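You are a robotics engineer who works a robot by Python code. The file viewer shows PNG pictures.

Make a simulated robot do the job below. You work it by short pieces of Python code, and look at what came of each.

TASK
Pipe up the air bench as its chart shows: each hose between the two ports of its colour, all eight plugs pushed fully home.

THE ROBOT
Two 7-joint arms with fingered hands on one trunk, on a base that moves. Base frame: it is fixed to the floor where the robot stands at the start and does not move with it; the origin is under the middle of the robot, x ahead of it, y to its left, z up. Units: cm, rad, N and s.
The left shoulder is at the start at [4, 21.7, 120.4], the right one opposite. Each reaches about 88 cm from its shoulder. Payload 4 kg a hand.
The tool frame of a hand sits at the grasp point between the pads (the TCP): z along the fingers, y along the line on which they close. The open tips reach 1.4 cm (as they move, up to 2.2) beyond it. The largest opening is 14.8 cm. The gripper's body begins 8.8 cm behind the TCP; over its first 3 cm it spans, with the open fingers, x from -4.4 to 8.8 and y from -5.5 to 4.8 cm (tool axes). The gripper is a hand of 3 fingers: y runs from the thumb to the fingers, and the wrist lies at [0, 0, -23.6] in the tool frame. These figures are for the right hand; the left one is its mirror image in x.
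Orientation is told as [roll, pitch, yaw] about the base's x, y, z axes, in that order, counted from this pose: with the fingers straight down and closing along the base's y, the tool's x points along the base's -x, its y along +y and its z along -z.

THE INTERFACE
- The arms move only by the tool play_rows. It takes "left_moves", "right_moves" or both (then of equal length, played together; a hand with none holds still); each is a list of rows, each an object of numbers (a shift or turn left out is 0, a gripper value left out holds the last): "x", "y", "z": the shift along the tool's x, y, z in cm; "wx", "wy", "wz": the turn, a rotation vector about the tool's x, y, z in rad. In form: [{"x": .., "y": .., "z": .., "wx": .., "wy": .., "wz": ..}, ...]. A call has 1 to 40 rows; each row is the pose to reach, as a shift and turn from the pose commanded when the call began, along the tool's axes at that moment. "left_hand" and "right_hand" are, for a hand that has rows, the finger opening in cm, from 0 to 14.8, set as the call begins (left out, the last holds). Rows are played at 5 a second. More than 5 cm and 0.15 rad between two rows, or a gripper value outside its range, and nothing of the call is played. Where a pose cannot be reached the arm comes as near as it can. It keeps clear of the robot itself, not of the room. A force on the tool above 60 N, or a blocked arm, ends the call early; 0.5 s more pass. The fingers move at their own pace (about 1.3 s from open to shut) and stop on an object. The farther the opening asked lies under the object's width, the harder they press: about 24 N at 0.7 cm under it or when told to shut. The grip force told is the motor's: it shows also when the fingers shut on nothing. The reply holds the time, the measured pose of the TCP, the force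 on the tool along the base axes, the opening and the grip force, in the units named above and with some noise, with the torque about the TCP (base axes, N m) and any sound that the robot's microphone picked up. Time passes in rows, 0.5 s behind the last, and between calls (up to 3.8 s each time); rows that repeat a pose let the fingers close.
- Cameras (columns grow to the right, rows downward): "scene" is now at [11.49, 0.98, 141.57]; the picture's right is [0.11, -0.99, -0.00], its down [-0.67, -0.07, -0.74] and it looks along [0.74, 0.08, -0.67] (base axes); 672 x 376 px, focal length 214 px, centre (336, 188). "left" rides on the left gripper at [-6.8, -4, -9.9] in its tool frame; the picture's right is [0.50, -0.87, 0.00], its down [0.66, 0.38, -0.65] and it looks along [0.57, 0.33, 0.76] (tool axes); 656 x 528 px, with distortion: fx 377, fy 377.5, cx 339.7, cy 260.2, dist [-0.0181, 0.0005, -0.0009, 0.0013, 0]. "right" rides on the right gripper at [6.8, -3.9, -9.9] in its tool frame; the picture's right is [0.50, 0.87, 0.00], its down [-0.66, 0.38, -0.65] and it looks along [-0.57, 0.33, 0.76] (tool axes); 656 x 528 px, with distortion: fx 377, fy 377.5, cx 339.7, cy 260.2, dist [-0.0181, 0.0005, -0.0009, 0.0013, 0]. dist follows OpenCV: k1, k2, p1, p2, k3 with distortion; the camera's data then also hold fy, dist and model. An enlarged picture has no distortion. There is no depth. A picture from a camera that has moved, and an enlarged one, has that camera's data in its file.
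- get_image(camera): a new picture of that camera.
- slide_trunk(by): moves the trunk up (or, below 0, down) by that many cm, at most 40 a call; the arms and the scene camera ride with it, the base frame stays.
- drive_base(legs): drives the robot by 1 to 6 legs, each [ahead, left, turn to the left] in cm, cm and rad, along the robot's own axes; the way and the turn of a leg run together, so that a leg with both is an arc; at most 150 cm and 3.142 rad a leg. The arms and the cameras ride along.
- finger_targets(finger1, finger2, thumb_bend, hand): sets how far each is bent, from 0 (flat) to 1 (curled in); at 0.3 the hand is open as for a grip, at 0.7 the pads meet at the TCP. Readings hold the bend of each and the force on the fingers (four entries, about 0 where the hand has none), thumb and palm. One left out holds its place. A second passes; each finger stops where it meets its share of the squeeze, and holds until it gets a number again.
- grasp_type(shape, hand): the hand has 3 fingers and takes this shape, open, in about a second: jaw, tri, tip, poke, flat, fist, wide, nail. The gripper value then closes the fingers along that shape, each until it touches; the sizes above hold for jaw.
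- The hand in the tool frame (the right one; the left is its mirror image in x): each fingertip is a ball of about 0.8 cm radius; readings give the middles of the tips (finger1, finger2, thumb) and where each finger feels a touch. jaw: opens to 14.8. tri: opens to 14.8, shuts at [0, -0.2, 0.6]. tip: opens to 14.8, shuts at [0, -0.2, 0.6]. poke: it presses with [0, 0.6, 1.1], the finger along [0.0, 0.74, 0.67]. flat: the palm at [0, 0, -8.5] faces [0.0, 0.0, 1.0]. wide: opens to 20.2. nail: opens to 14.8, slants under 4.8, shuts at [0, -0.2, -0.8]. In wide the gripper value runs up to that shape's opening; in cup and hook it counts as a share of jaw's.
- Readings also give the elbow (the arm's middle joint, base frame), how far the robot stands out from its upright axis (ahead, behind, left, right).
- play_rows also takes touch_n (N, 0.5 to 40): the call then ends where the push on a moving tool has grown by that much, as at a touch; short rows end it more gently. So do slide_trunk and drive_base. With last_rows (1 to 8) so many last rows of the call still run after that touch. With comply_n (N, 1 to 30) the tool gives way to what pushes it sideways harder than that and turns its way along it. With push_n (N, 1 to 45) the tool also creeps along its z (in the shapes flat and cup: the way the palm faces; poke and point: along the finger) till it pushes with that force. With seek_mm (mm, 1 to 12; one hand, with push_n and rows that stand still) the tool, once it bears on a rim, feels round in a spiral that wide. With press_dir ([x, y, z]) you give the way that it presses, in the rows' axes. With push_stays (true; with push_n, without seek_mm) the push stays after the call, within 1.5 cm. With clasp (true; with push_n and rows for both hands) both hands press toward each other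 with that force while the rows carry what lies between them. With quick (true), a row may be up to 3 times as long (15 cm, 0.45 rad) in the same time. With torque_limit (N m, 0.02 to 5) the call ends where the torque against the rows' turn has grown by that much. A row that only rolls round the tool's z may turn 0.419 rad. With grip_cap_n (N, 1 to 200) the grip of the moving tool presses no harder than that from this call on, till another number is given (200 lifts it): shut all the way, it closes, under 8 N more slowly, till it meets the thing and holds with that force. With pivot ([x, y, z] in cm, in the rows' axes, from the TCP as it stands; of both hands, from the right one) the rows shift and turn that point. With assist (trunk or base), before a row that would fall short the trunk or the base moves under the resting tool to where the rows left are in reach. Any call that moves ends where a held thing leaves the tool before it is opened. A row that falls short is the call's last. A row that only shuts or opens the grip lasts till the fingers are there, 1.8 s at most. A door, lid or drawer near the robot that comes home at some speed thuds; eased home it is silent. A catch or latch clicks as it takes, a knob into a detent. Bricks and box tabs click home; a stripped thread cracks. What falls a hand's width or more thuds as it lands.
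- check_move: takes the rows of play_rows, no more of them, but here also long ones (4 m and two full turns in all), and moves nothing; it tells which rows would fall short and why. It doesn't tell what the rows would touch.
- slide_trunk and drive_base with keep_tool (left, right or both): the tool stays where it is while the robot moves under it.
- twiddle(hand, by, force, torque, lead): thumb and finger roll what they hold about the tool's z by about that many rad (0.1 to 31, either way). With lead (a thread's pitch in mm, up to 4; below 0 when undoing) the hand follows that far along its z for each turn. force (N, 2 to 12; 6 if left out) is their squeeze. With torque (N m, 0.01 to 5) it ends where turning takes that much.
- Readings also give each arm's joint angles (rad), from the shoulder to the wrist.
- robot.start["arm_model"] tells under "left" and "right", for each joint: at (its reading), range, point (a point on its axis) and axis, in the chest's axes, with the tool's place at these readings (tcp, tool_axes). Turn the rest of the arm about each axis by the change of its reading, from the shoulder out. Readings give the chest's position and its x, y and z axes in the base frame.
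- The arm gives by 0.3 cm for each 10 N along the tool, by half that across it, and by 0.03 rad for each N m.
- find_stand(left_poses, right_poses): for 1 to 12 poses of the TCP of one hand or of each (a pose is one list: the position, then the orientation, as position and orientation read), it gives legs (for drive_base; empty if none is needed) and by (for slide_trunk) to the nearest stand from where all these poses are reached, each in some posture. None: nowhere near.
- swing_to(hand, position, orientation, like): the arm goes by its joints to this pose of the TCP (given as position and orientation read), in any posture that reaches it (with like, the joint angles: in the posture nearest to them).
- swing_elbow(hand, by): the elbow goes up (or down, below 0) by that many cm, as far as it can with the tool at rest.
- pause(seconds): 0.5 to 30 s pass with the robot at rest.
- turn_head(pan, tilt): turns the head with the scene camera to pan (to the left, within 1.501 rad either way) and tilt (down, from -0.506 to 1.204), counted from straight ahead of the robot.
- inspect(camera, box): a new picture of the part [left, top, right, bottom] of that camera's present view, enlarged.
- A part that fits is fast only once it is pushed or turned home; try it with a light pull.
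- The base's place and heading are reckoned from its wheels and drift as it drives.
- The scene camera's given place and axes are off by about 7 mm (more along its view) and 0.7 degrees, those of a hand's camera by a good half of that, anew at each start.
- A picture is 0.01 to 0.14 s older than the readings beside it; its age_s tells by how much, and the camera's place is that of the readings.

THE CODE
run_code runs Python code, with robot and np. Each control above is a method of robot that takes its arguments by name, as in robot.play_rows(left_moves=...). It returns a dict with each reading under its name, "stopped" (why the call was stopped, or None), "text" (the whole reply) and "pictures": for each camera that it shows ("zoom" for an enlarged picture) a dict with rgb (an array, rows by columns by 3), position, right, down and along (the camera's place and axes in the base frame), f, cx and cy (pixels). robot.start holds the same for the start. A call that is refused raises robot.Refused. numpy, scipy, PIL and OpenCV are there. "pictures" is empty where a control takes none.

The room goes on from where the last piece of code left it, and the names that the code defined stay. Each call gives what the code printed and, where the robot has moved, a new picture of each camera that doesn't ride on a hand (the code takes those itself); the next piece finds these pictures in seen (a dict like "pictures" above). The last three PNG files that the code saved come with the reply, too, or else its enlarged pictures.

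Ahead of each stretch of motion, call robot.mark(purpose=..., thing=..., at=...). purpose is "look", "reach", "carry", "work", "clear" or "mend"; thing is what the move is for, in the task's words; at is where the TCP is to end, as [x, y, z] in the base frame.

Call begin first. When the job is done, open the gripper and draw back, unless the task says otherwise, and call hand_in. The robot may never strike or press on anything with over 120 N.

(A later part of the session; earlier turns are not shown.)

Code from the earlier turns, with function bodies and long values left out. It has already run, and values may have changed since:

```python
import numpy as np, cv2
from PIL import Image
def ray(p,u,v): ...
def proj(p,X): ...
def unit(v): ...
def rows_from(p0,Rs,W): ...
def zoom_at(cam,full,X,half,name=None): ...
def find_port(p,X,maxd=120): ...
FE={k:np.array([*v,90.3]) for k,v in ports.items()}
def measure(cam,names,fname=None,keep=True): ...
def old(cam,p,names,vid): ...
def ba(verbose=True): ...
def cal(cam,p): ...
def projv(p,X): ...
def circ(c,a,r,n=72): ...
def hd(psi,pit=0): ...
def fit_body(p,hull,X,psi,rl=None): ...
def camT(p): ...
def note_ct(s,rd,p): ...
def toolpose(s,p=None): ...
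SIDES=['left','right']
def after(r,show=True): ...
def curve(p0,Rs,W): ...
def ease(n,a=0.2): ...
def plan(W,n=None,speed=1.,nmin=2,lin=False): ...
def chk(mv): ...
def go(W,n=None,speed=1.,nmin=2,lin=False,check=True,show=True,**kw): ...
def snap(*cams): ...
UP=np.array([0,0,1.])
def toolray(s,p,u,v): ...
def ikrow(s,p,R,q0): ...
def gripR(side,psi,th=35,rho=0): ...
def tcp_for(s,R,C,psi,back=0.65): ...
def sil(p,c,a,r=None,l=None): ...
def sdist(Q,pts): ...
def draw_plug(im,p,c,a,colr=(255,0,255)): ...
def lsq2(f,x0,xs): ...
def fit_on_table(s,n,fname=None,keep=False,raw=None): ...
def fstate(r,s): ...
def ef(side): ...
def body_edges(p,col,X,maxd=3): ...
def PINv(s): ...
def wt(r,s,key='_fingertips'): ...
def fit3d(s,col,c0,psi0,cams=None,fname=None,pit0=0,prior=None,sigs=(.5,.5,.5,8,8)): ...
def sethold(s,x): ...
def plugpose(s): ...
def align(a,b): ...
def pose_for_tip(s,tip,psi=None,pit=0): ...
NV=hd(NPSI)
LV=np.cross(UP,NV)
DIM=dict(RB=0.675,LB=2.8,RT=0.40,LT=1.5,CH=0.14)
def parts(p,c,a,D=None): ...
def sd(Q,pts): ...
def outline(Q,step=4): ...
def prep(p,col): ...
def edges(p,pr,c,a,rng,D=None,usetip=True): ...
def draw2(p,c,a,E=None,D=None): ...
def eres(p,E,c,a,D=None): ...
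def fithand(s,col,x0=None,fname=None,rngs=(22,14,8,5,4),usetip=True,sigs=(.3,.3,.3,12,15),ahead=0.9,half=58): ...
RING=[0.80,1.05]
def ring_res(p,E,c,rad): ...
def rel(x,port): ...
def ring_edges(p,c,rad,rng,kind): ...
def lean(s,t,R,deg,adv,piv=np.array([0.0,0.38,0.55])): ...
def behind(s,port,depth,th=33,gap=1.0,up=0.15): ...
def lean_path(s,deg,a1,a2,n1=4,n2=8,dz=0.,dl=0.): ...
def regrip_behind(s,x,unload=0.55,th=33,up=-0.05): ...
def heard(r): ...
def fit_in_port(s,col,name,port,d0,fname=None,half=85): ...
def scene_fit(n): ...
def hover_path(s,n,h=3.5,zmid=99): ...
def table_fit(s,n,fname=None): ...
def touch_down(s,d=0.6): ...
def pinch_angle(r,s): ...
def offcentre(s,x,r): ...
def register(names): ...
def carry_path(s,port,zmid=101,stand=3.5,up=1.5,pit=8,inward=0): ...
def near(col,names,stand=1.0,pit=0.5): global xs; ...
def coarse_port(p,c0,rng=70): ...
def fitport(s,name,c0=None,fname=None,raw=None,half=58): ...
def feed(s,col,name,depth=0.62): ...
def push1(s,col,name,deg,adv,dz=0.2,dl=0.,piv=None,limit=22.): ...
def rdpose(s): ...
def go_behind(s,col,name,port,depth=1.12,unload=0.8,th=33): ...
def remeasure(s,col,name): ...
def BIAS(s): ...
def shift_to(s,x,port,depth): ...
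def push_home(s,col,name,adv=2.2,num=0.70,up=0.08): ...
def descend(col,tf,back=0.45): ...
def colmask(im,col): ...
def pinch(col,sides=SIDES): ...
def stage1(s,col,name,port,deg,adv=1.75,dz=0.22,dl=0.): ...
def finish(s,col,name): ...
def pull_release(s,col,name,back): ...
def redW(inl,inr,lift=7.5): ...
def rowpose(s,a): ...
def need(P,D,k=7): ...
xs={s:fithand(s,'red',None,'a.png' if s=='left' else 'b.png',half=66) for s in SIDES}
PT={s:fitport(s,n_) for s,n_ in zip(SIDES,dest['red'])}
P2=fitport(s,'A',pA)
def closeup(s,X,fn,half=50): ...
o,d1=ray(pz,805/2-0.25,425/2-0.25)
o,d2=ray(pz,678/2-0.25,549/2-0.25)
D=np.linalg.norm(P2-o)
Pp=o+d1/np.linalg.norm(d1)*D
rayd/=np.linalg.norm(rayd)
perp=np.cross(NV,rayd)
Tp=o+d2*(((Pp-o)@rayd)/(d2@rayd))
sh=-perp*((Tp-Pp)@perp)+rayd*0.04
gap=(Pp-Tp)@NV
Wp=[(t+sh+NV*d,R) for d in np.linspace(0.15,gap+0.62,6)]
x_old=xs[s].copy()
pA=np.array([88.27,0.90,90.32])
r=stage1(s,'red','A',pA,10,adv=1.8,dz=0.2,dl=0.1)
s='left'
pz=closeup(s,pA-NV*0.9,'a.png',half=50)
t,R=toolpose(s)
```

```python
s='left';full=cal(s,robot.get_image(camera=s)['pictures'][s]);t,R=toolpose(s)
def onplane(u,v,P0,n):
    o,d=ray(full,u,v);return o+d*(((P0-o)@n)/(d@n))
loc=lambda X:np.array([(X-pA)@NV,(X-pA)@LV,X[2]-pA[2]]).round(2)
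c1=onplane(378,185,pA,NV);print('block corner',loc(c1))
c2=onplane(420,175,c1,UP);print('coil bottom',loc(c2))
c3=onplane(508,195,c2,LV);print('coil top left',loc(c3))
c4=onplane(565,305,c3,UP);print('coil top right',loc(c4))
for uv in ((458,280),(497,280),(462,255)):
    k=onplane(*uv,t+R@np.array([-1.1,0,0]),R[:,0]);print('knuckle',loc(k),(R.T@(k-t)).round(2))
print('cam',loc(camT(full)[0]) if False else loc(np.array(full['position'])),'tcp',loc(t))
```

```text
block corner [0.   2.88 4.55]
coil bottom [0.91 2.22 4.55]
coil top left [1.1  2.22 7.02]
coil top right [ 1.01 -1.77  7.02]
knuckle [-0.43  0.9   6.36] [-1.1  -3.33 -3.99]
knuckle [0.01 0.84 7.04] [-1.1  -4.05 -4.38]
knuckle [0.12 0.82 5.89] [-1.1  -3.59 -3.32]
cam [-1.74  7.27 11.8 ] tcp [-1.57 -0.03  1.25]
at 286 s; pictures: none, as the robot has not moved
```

```python
s='left';t,R=toolpose(s);sh=LV*0.36+UP*0.12
robot.mark(purpose='mend',thing='red plug square in A',at=(t-NV*0.55+sh).round(1).tolist())
r=after(robot.play_rows(left_moves=rows_from(t,R,[(t-NV*0.4+sh*0.35,R),(t-NV*0.55+sh,R)])),False);fstate(r,s);print(r['stopped'],toolpose(s)[0]-t,wt(r,s),wt(r,s,'_touch'))
pz=closeup(s,pA-NV*0.9,'a.png',half=50)
```

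```text
left bend [0.71, 0.69, 0.9] tips [[-0.7, 0.74, 0.19], [1.26, 0.23, 0.25], [0.03, 1.91, -1.9]] ff [9.8, 11.2, 0.0, 0.0, 0.0, 0.1] grip 10.4 touch [[-0.21, 0.86, 0.61], [0.91, 0.53, 0.98], None] F [-4.7, 0.7, -0.9]
None [-0.23  0.23  0.1 ] [[86.08, 2.01, 91.14], [86.13, -0.01, 91.33], [83.93, 1.73, 92.4]] [[86.07, 1.51, 90.72], [86.29, 0.32, 90.55], None]
at 287 s; pictures: scene, a.png
```

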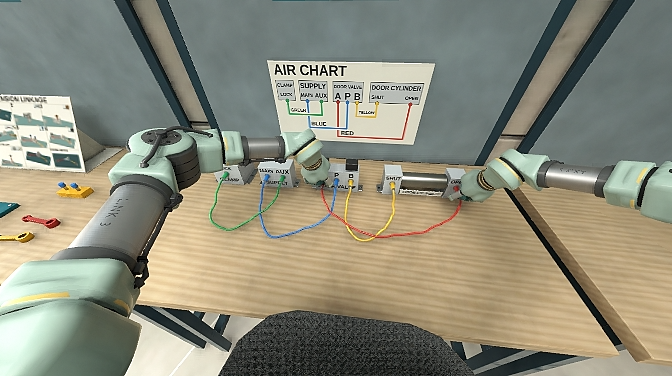

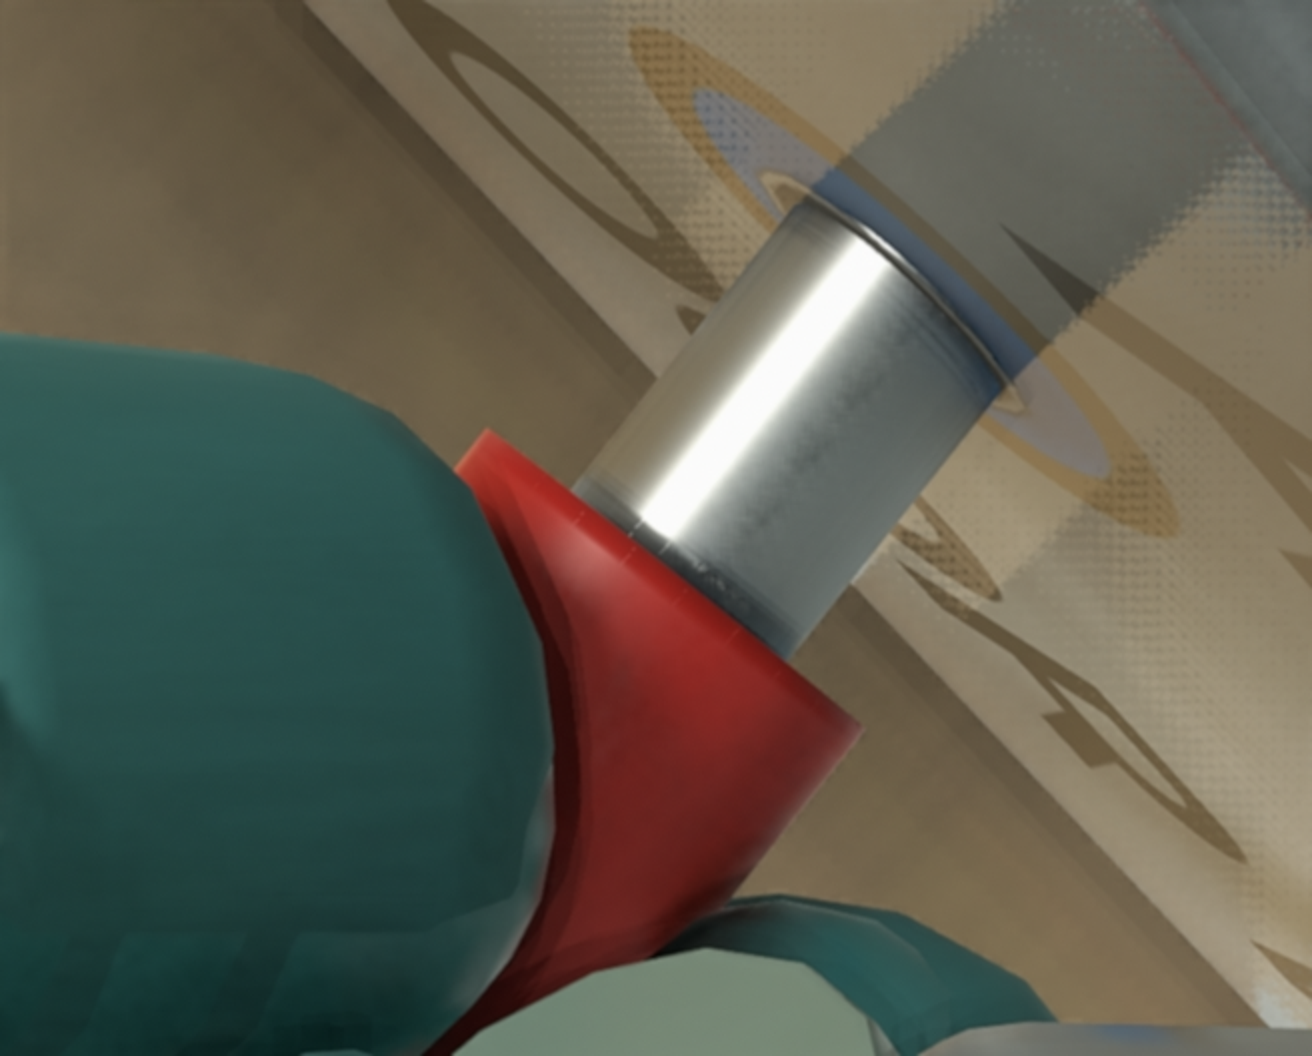

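```python
def tilt_from(pz,ringA,ringB,shA,shB,bsh,port):
    h=lambda q:(q[0]/2-.25,q[1]/2-.25)
    o,da=ray(pz,*h(ringA));_,db=ray(pz,*h(ringB));da=unit(da);db=unit(db);D=RING[1]/np.tan(np.arccos(da@db)/2);P=o+unit(da+db)*D
    _,ea=ray(pz,*h(shA));_,eb=ray(pz,*h(shB));ea=unit(ea);eb=unit(eb);D2=(DIM['RB']-0.02)/np.tan(np.arccos(ea@eb)/2);v=unit(ea+eb);S=o+v*D2
    m=unit(eb-ea);a=unit(np.cross(m,v));a*=np.sign(a@NV);a=unit(a-v*bsh)
    print('port',P.round(2),'shoulder rel',np.array([(S-P)@NV,(S-P)@LV,(S-P)[2]]).round(2),'yaw',np.degrees(np.arcsin(a@LV)).round(1),'pitch',np.degrees(np.arcsin(a[2])).round(1))
    rd=P-o;rd-=NV*(rd@NV);rd=unit(rd);pp=np.cross(NV,rd);print('perp off of shoulder',((S-P)@pp).round(3),'ray',(rd@LV).round(2),rd[2].round(2))
tilt_from(pz,(633,30),(1177,535),(487,428),(862,727),0.0,pA)
```

```text
port [88.35  0.88 90.41] shoulder rel [-1.09  0.13  0.33] yaw 5.4 pitch 1.8
perp off of shoulder -0.07 ray -0.54 -0.84
at 287 s; pictures: none, as the robot has not moved
```

```python
s='left';t,R=toolpose(s)
Wp=[(t+LV*0.18+UP*0.04,R),(t+LV*0.34+UP*0.08,R)]
for k in range(1,7):
    p,R2=lean(s,t,R,3*min(1,k/3),1.1*k/6,piv=np.array([0.2,0.65,0.7]));Wp.append((p+LV*(0.34+0.08*k/6)+UP*(0.08+0.1*k/6),R2))
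robot.mark(purpose='work',thing='red plug into A',at=Wp[-1][0].round(1).tolist())
r=after(robot.play_rows(left_moves=rows_from(t,R,Wp),touch_n=12.),False);fstate(r,s);print(r['stopped'],heard(r),toolpose(s)[0]-t,wt(r,s),wt(r,s,'_touch'))
pz=closeup(s,pA-NV*0.7,'a.png',half=50)
Image.fromarray(robot.get_image(camera='left')['pictures']['left']['rgb']).save('b.png')
```

```text
left bend [0.71, 0.68, 0.92] tips [[-0.73, 0.61, 0.22], [1.41, 0.51, 0.27], [-0.02, 1.96, -2.33]] ff [8.2, 13.1, 0.0, 0.1, 0.1, 0.1] grip 10.7 touch [[-0.25, 0.79, 0.91], [0.84, 0.72, 0.91], None] F [-9.0, -3.1, -0.6]
None [] [0.75 0.24 0.12] [[86.98, 2.25, 91.29], [86.63, 0.14, 91.28], [84.4, 2.08, 92.74]] [[87.08, 1.75, 90.6], [86.91, 0.67, 90.63], None]
at 289 s; pictures: scene, a.png, b.png
```

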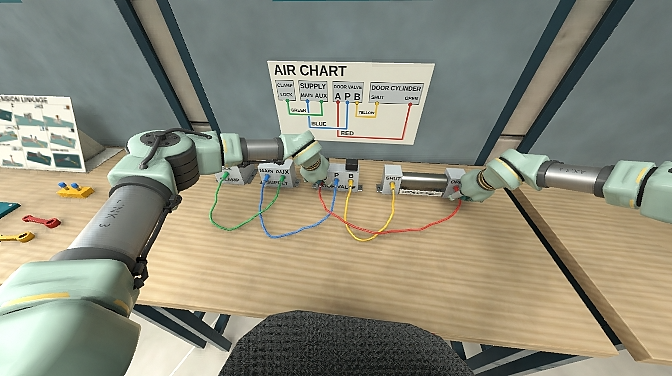

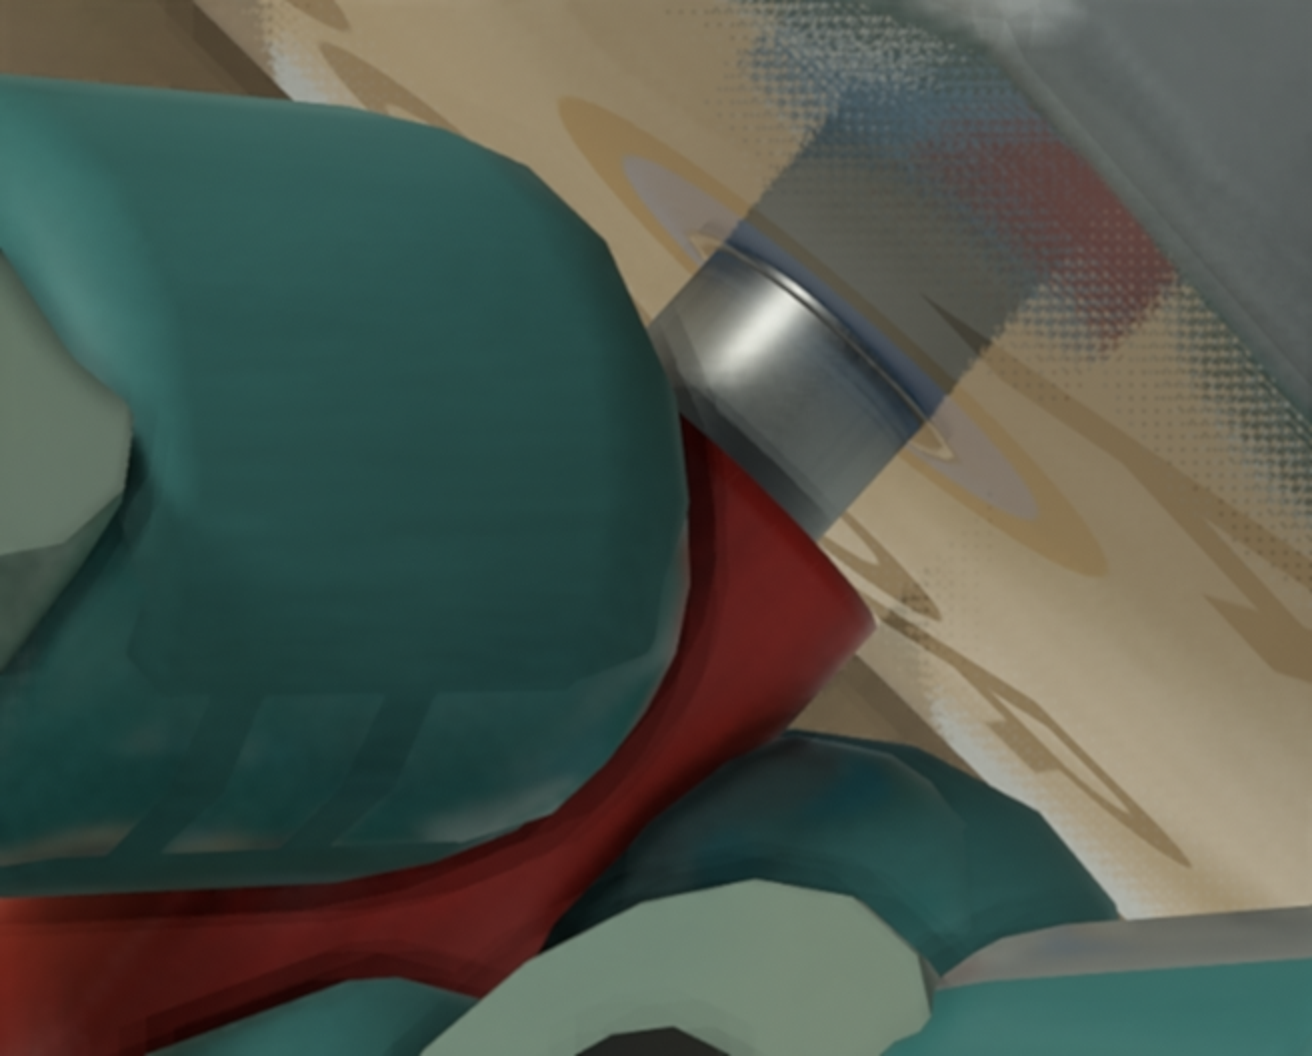

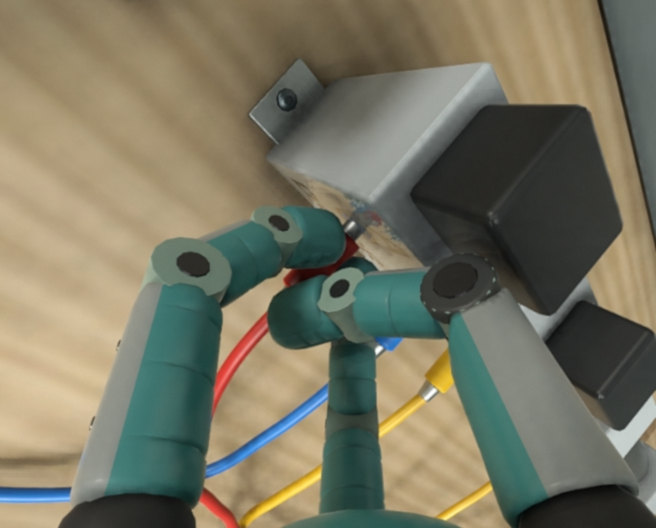

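```python
s='left';pA=np.array([88.30,0.89,90.34]);PT[s]=pA.copy()
robot.mark(purpose='work',thing='red plug home into A',at=(pA-NV*4.2+UP*0.8).round(1).tolist())
r=go_behind(s,'red','A',pA,depth=0.98,unload=0.65)
```

```text
unloaded [-0.9, -4.5, -4.8]
cam-read [-0.01 -0.14 -0.14]
left bend [0.64, 0.64, 0.89] tips [[-1.71, 0.99, 0.65], [1.67, 0.89, 0.55], [0.04, 1.93, -1.77]] ff [0.1, 0.0, 0.0, 0.1, 0.1, 0.1] grip 0.2 touch None F [0.1, -0.4, 0.7]
target [84.    1.2  91.11] cam [84.13  1.37 90.85] read [84.15  1.43 90.87]
left A [88.405, 0.834, 90.323] n [100, 92] med 0.46 score 60
depth,yaw,pitch,dl,dz [0.97 0.46 2.67 0.05 0.05] 191 0.08
at 293 s; pictures: scene, a.png
```

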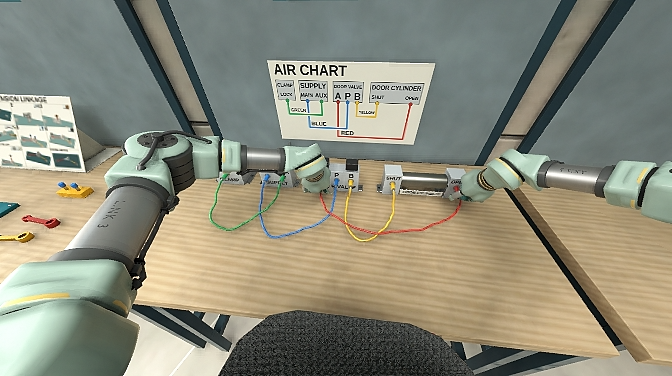

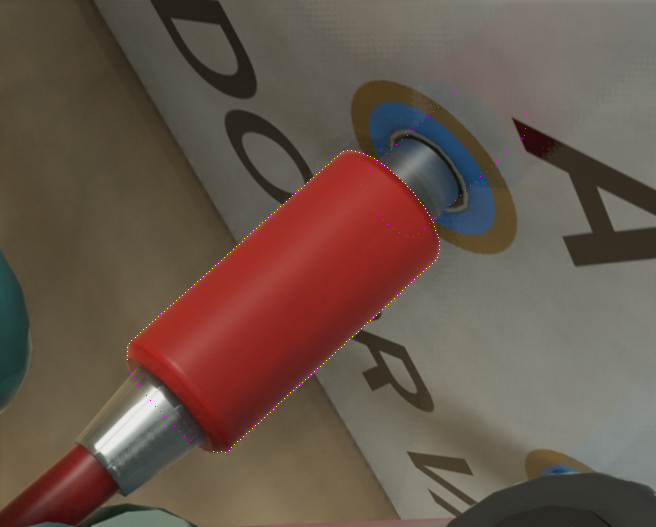

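```python
r=finish('left','red','A')
```

```text
corr -0.24 0.27 gap 0.91
left bend [0.68, 0.68, 0.93] tips [[-0.92, 0.61, 0.63], [0.89, 0.53, 0.67], [0.01, 1.95, -2.23]] ff [0.0, 0.0, 0.0, 0.0, 0.1, 0.0] grip 0.0 touch None F [-1.4, -0.6, 0.3]
left bend [0.66, 0.66, 0.93] tips [[-0.92, 1.19, 0.61], [0.85, 1.12, 0.77], [-0.06, 1.85, -2.12]] ff [10.1, 5.4, 0.0, 0.1, 0.0, 0.1] grip 7.8 touch [[-0.51, 0.76, 0.8], [0.45, 0.69, 0.8], None] F [-15.6, 2.9, 1.8]
None ['heard: snap'] [ 1.59 -0.34  0.31] [[85.05, 1.97, 90.01], [85.07, 0.2, 89.91], [82.98, 1.25, 91.96]] [[85.49, 1.53, 90.08], [85.48, 0.57, 90.12], None]
pull [-2.1, 1.1, 1.0] None [] 298.2
at 300 s; pictures: scene, a.png, c.png
```

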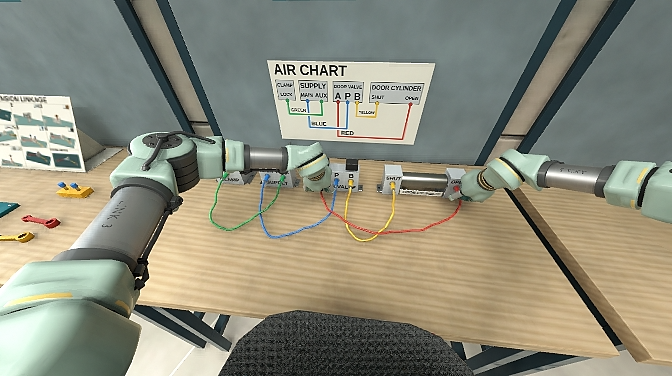

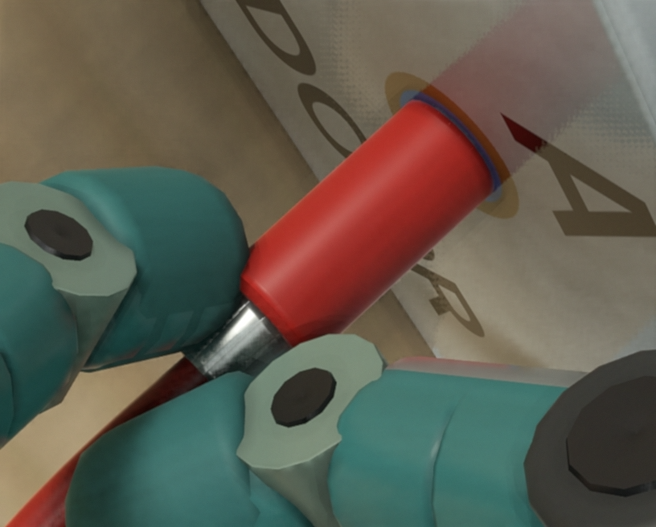

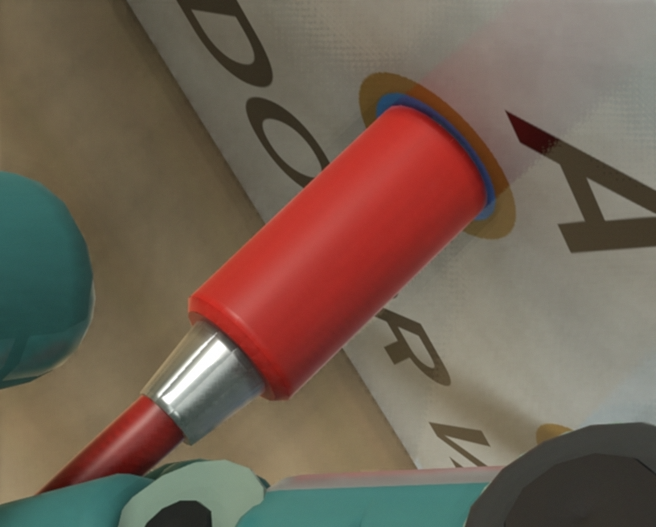

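```python
T={s:toolpose(s) for s in SIDES};goal={'left':np.array([58,36,108.]),'right':np.array([54,-47,108.])}
W={s:[(T[s][0]+UP*3.5-NV*0.5,T[s][1]),(T[s][0]+UP*12-NV*7+LV*(2 if s=='left' else 0),T[s][1])] for s in SIDES}
robot.mark(purpose='clear',thing='red hose in A and OPEN',at=goal['left'].tolist())
r=go(W,speed=0.8,show=False);print(r['stopped'],heard(r),r['left_wrist_force'],r['right_wrist_force'])
Image.fromarray(robot.get_image(camera='left')['pictures']['left']['rgb']).save('a.png')
if not r['stopped']:
    W={s:[(goal[s],T[s][1])] for s in SIDES}
    r=go(W,speed=0.9,show=False,left_hand=14.8,right_hand=14.8);print(r['stopped'],heard(r))
    for s in SIDES: print(r[s+'_position'],r[s+'_finger_gap'],r[s+'_shape'],r[s+'_bend'],r[s+'_wrist_force'])
Image.fromarray(robot.get_image(camera='scene')['pictures']['scene']['rgb']).resize((1344,752)).save('c.png')
```

```text
None [] [-0.4, -0.8, -0.2] [-0.5, -0.3, -0.4]
None []
[58.02, 35.9, 108.15] 14.71 jaw [0.3, 0.3, 0.3] [-0.6, -0.4, 0.0]
[54.01, -46.98, 108.03] 14.73 jaw [0.3, 0.3, 0.3] [-0.1, 1.0, 0.7]
at 305 s; pictures: scene, a.png, c.png
```

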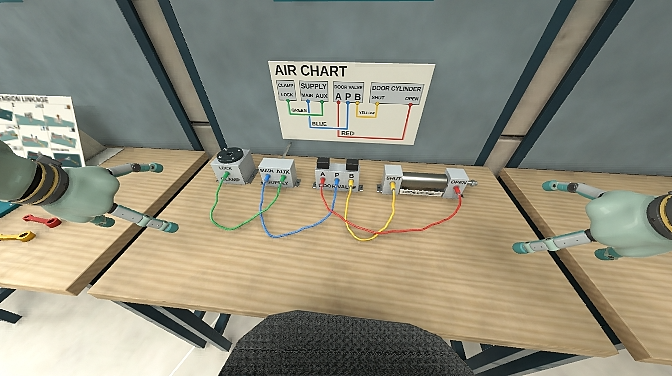

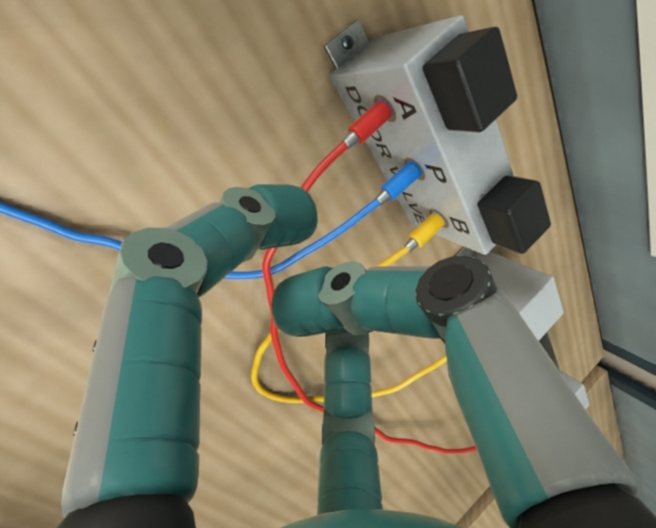

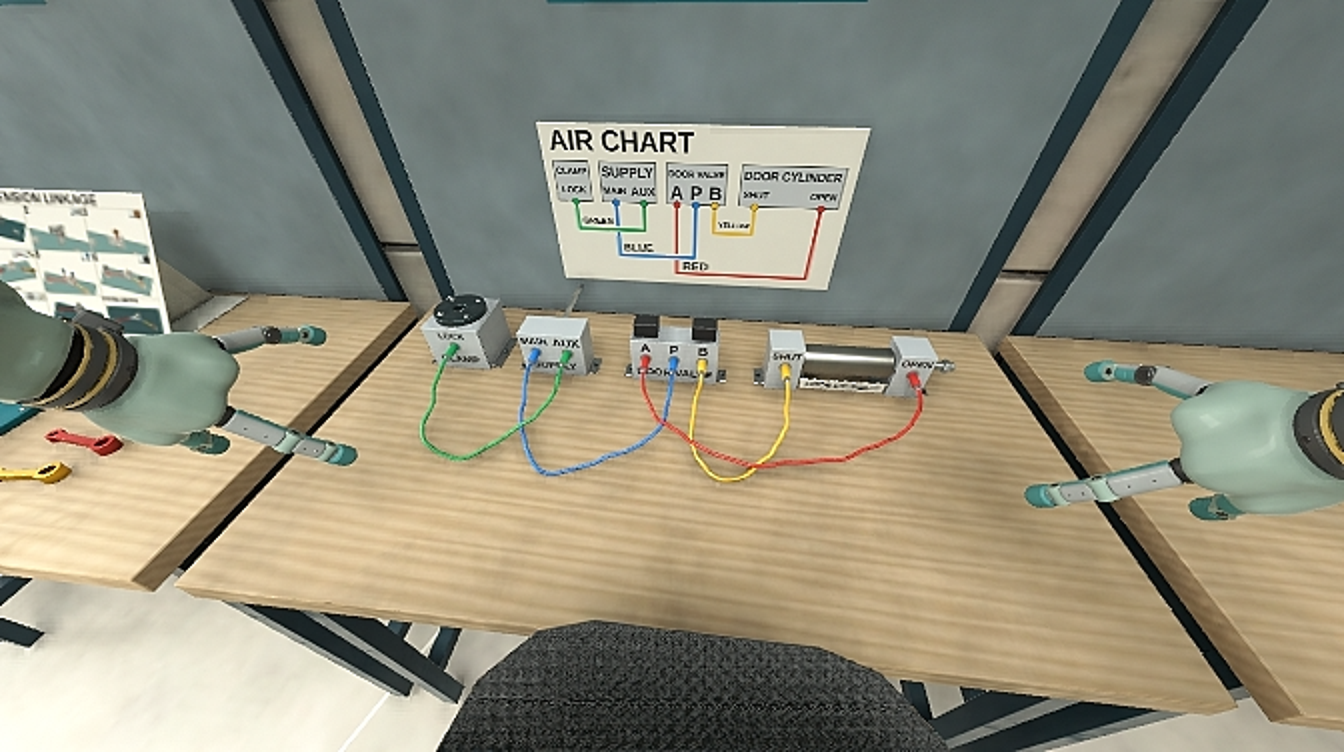

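```python
names=['LOCK','MAIN','AUX','A','P','B','SHUT','OPEN'];print({n:np.round(FE[n],1).tolist() for n in names})
cams={'scene':robot.get_image(camera='scene')['pictures']['scene']}
for s in SIDES: cams[s]=cal(s,robot.get_image(camera=s)['pictures'][s])
tiles=[];tiles2=[]
for n in names:
    X=np.array(FE[n])-NV*0.8
    z=zoom_at('scene',cams['scene'],X,16);tiles.append(cv2.resize(z['rgb'],(448,250)))
    s='left' if n in names[:5] else 'right'
    u,v=proj(cams[s],X);print(n,s,round(u),round(v))
    if 20<u<636 and 20<v<508:
        z=zoom_at(s,cams[s],X,40);tiles2.append(cv2.resize(z['rgb'],(410,330)))
    else: tiles2.append(np.zeros((330,410,3),'uint8'))
Image.fromarray(np.vstack([np.hstack(tiles[:4]),np.hstack(tiles[4:])])).save('a.png')
Image.fromarray(np.vstack([np.hstack(tiles2[:4]),np.hstack(tiles2[4:])])).save('b.png')
z=robot.inspect(camera='scene',box=[200,55,490,218])['pictures']['zoom'];Image.fromarray(z['rgb']).resize((1344,752),Image.BICUBIC).save('c.png')
```

```text
{'LOCK': [90.8, 37.4, 90.4], 'MAIN': [89.9, 21.6, 90.3], 'AUX': [89.4, 15.7, 90.3], 'A': [88.1, 0.9, 90.5], 'P': [87.7, -4.3, 90.5], 'B': [87.5, -9.4, 90.4], 'SHUT': [86.4, -24.1, 90.5], 'OPEN': [84.8, -46.0, 90.4]}
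LOCK left 502 -125
MAIN left 544 61
AUX left 555 112
A left 576 209
P left 582 236
B right 104 253
SHUT right 121 172
OPEN right 165 -25
at 305 s; pictures: a.png, b.png, c.png
```

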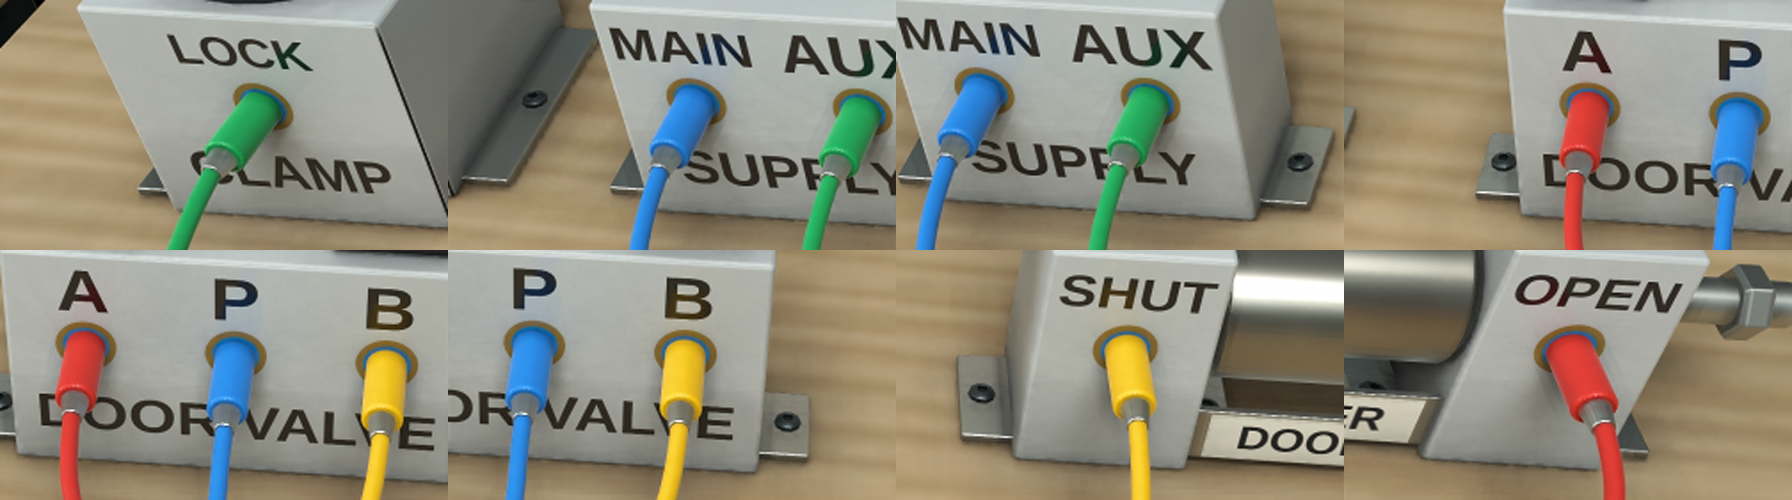

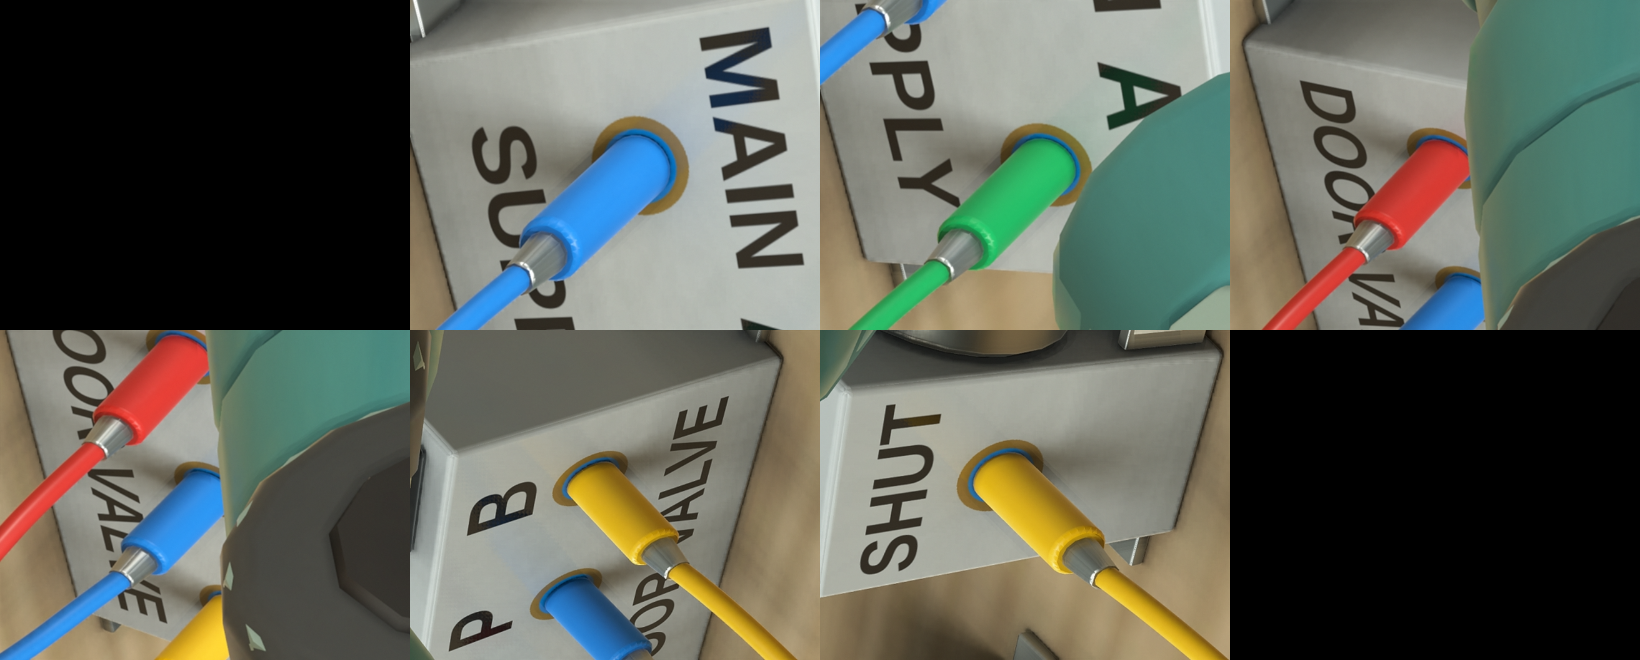

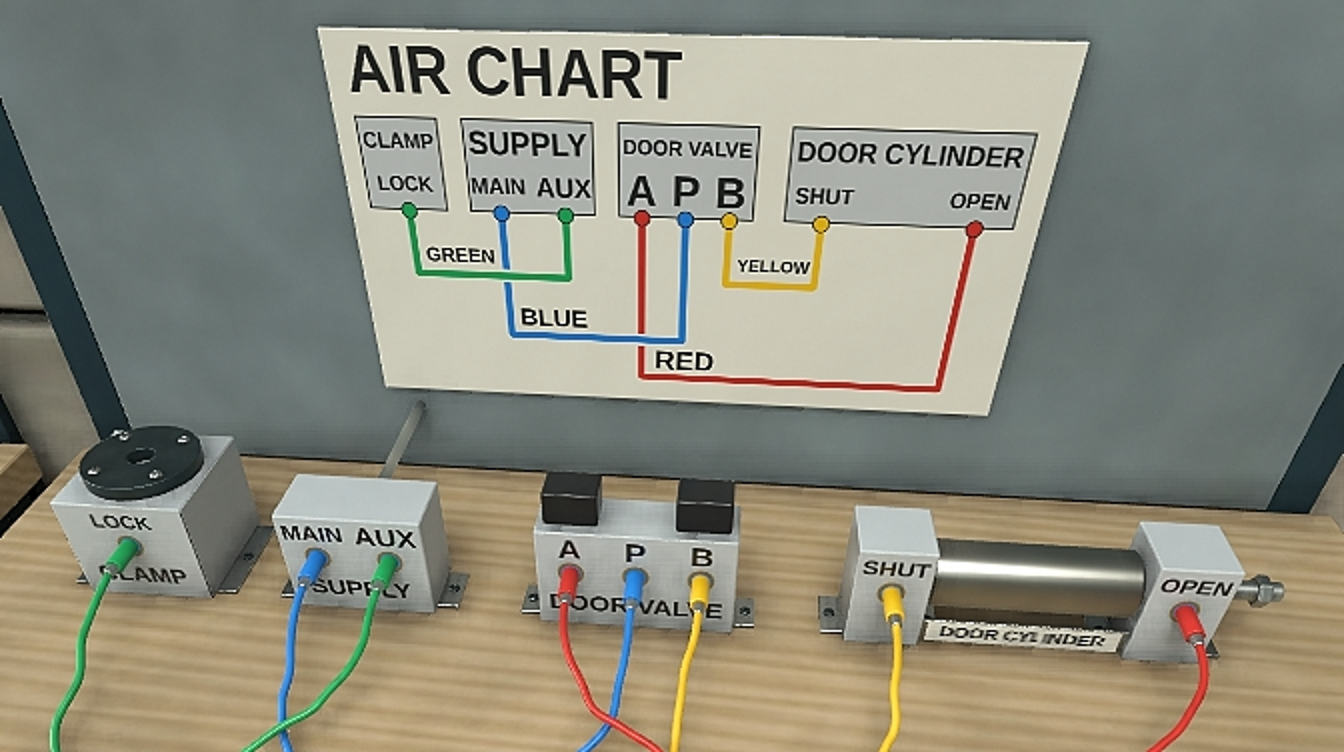

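Request:
hand_in()

```text
Handed in.
```

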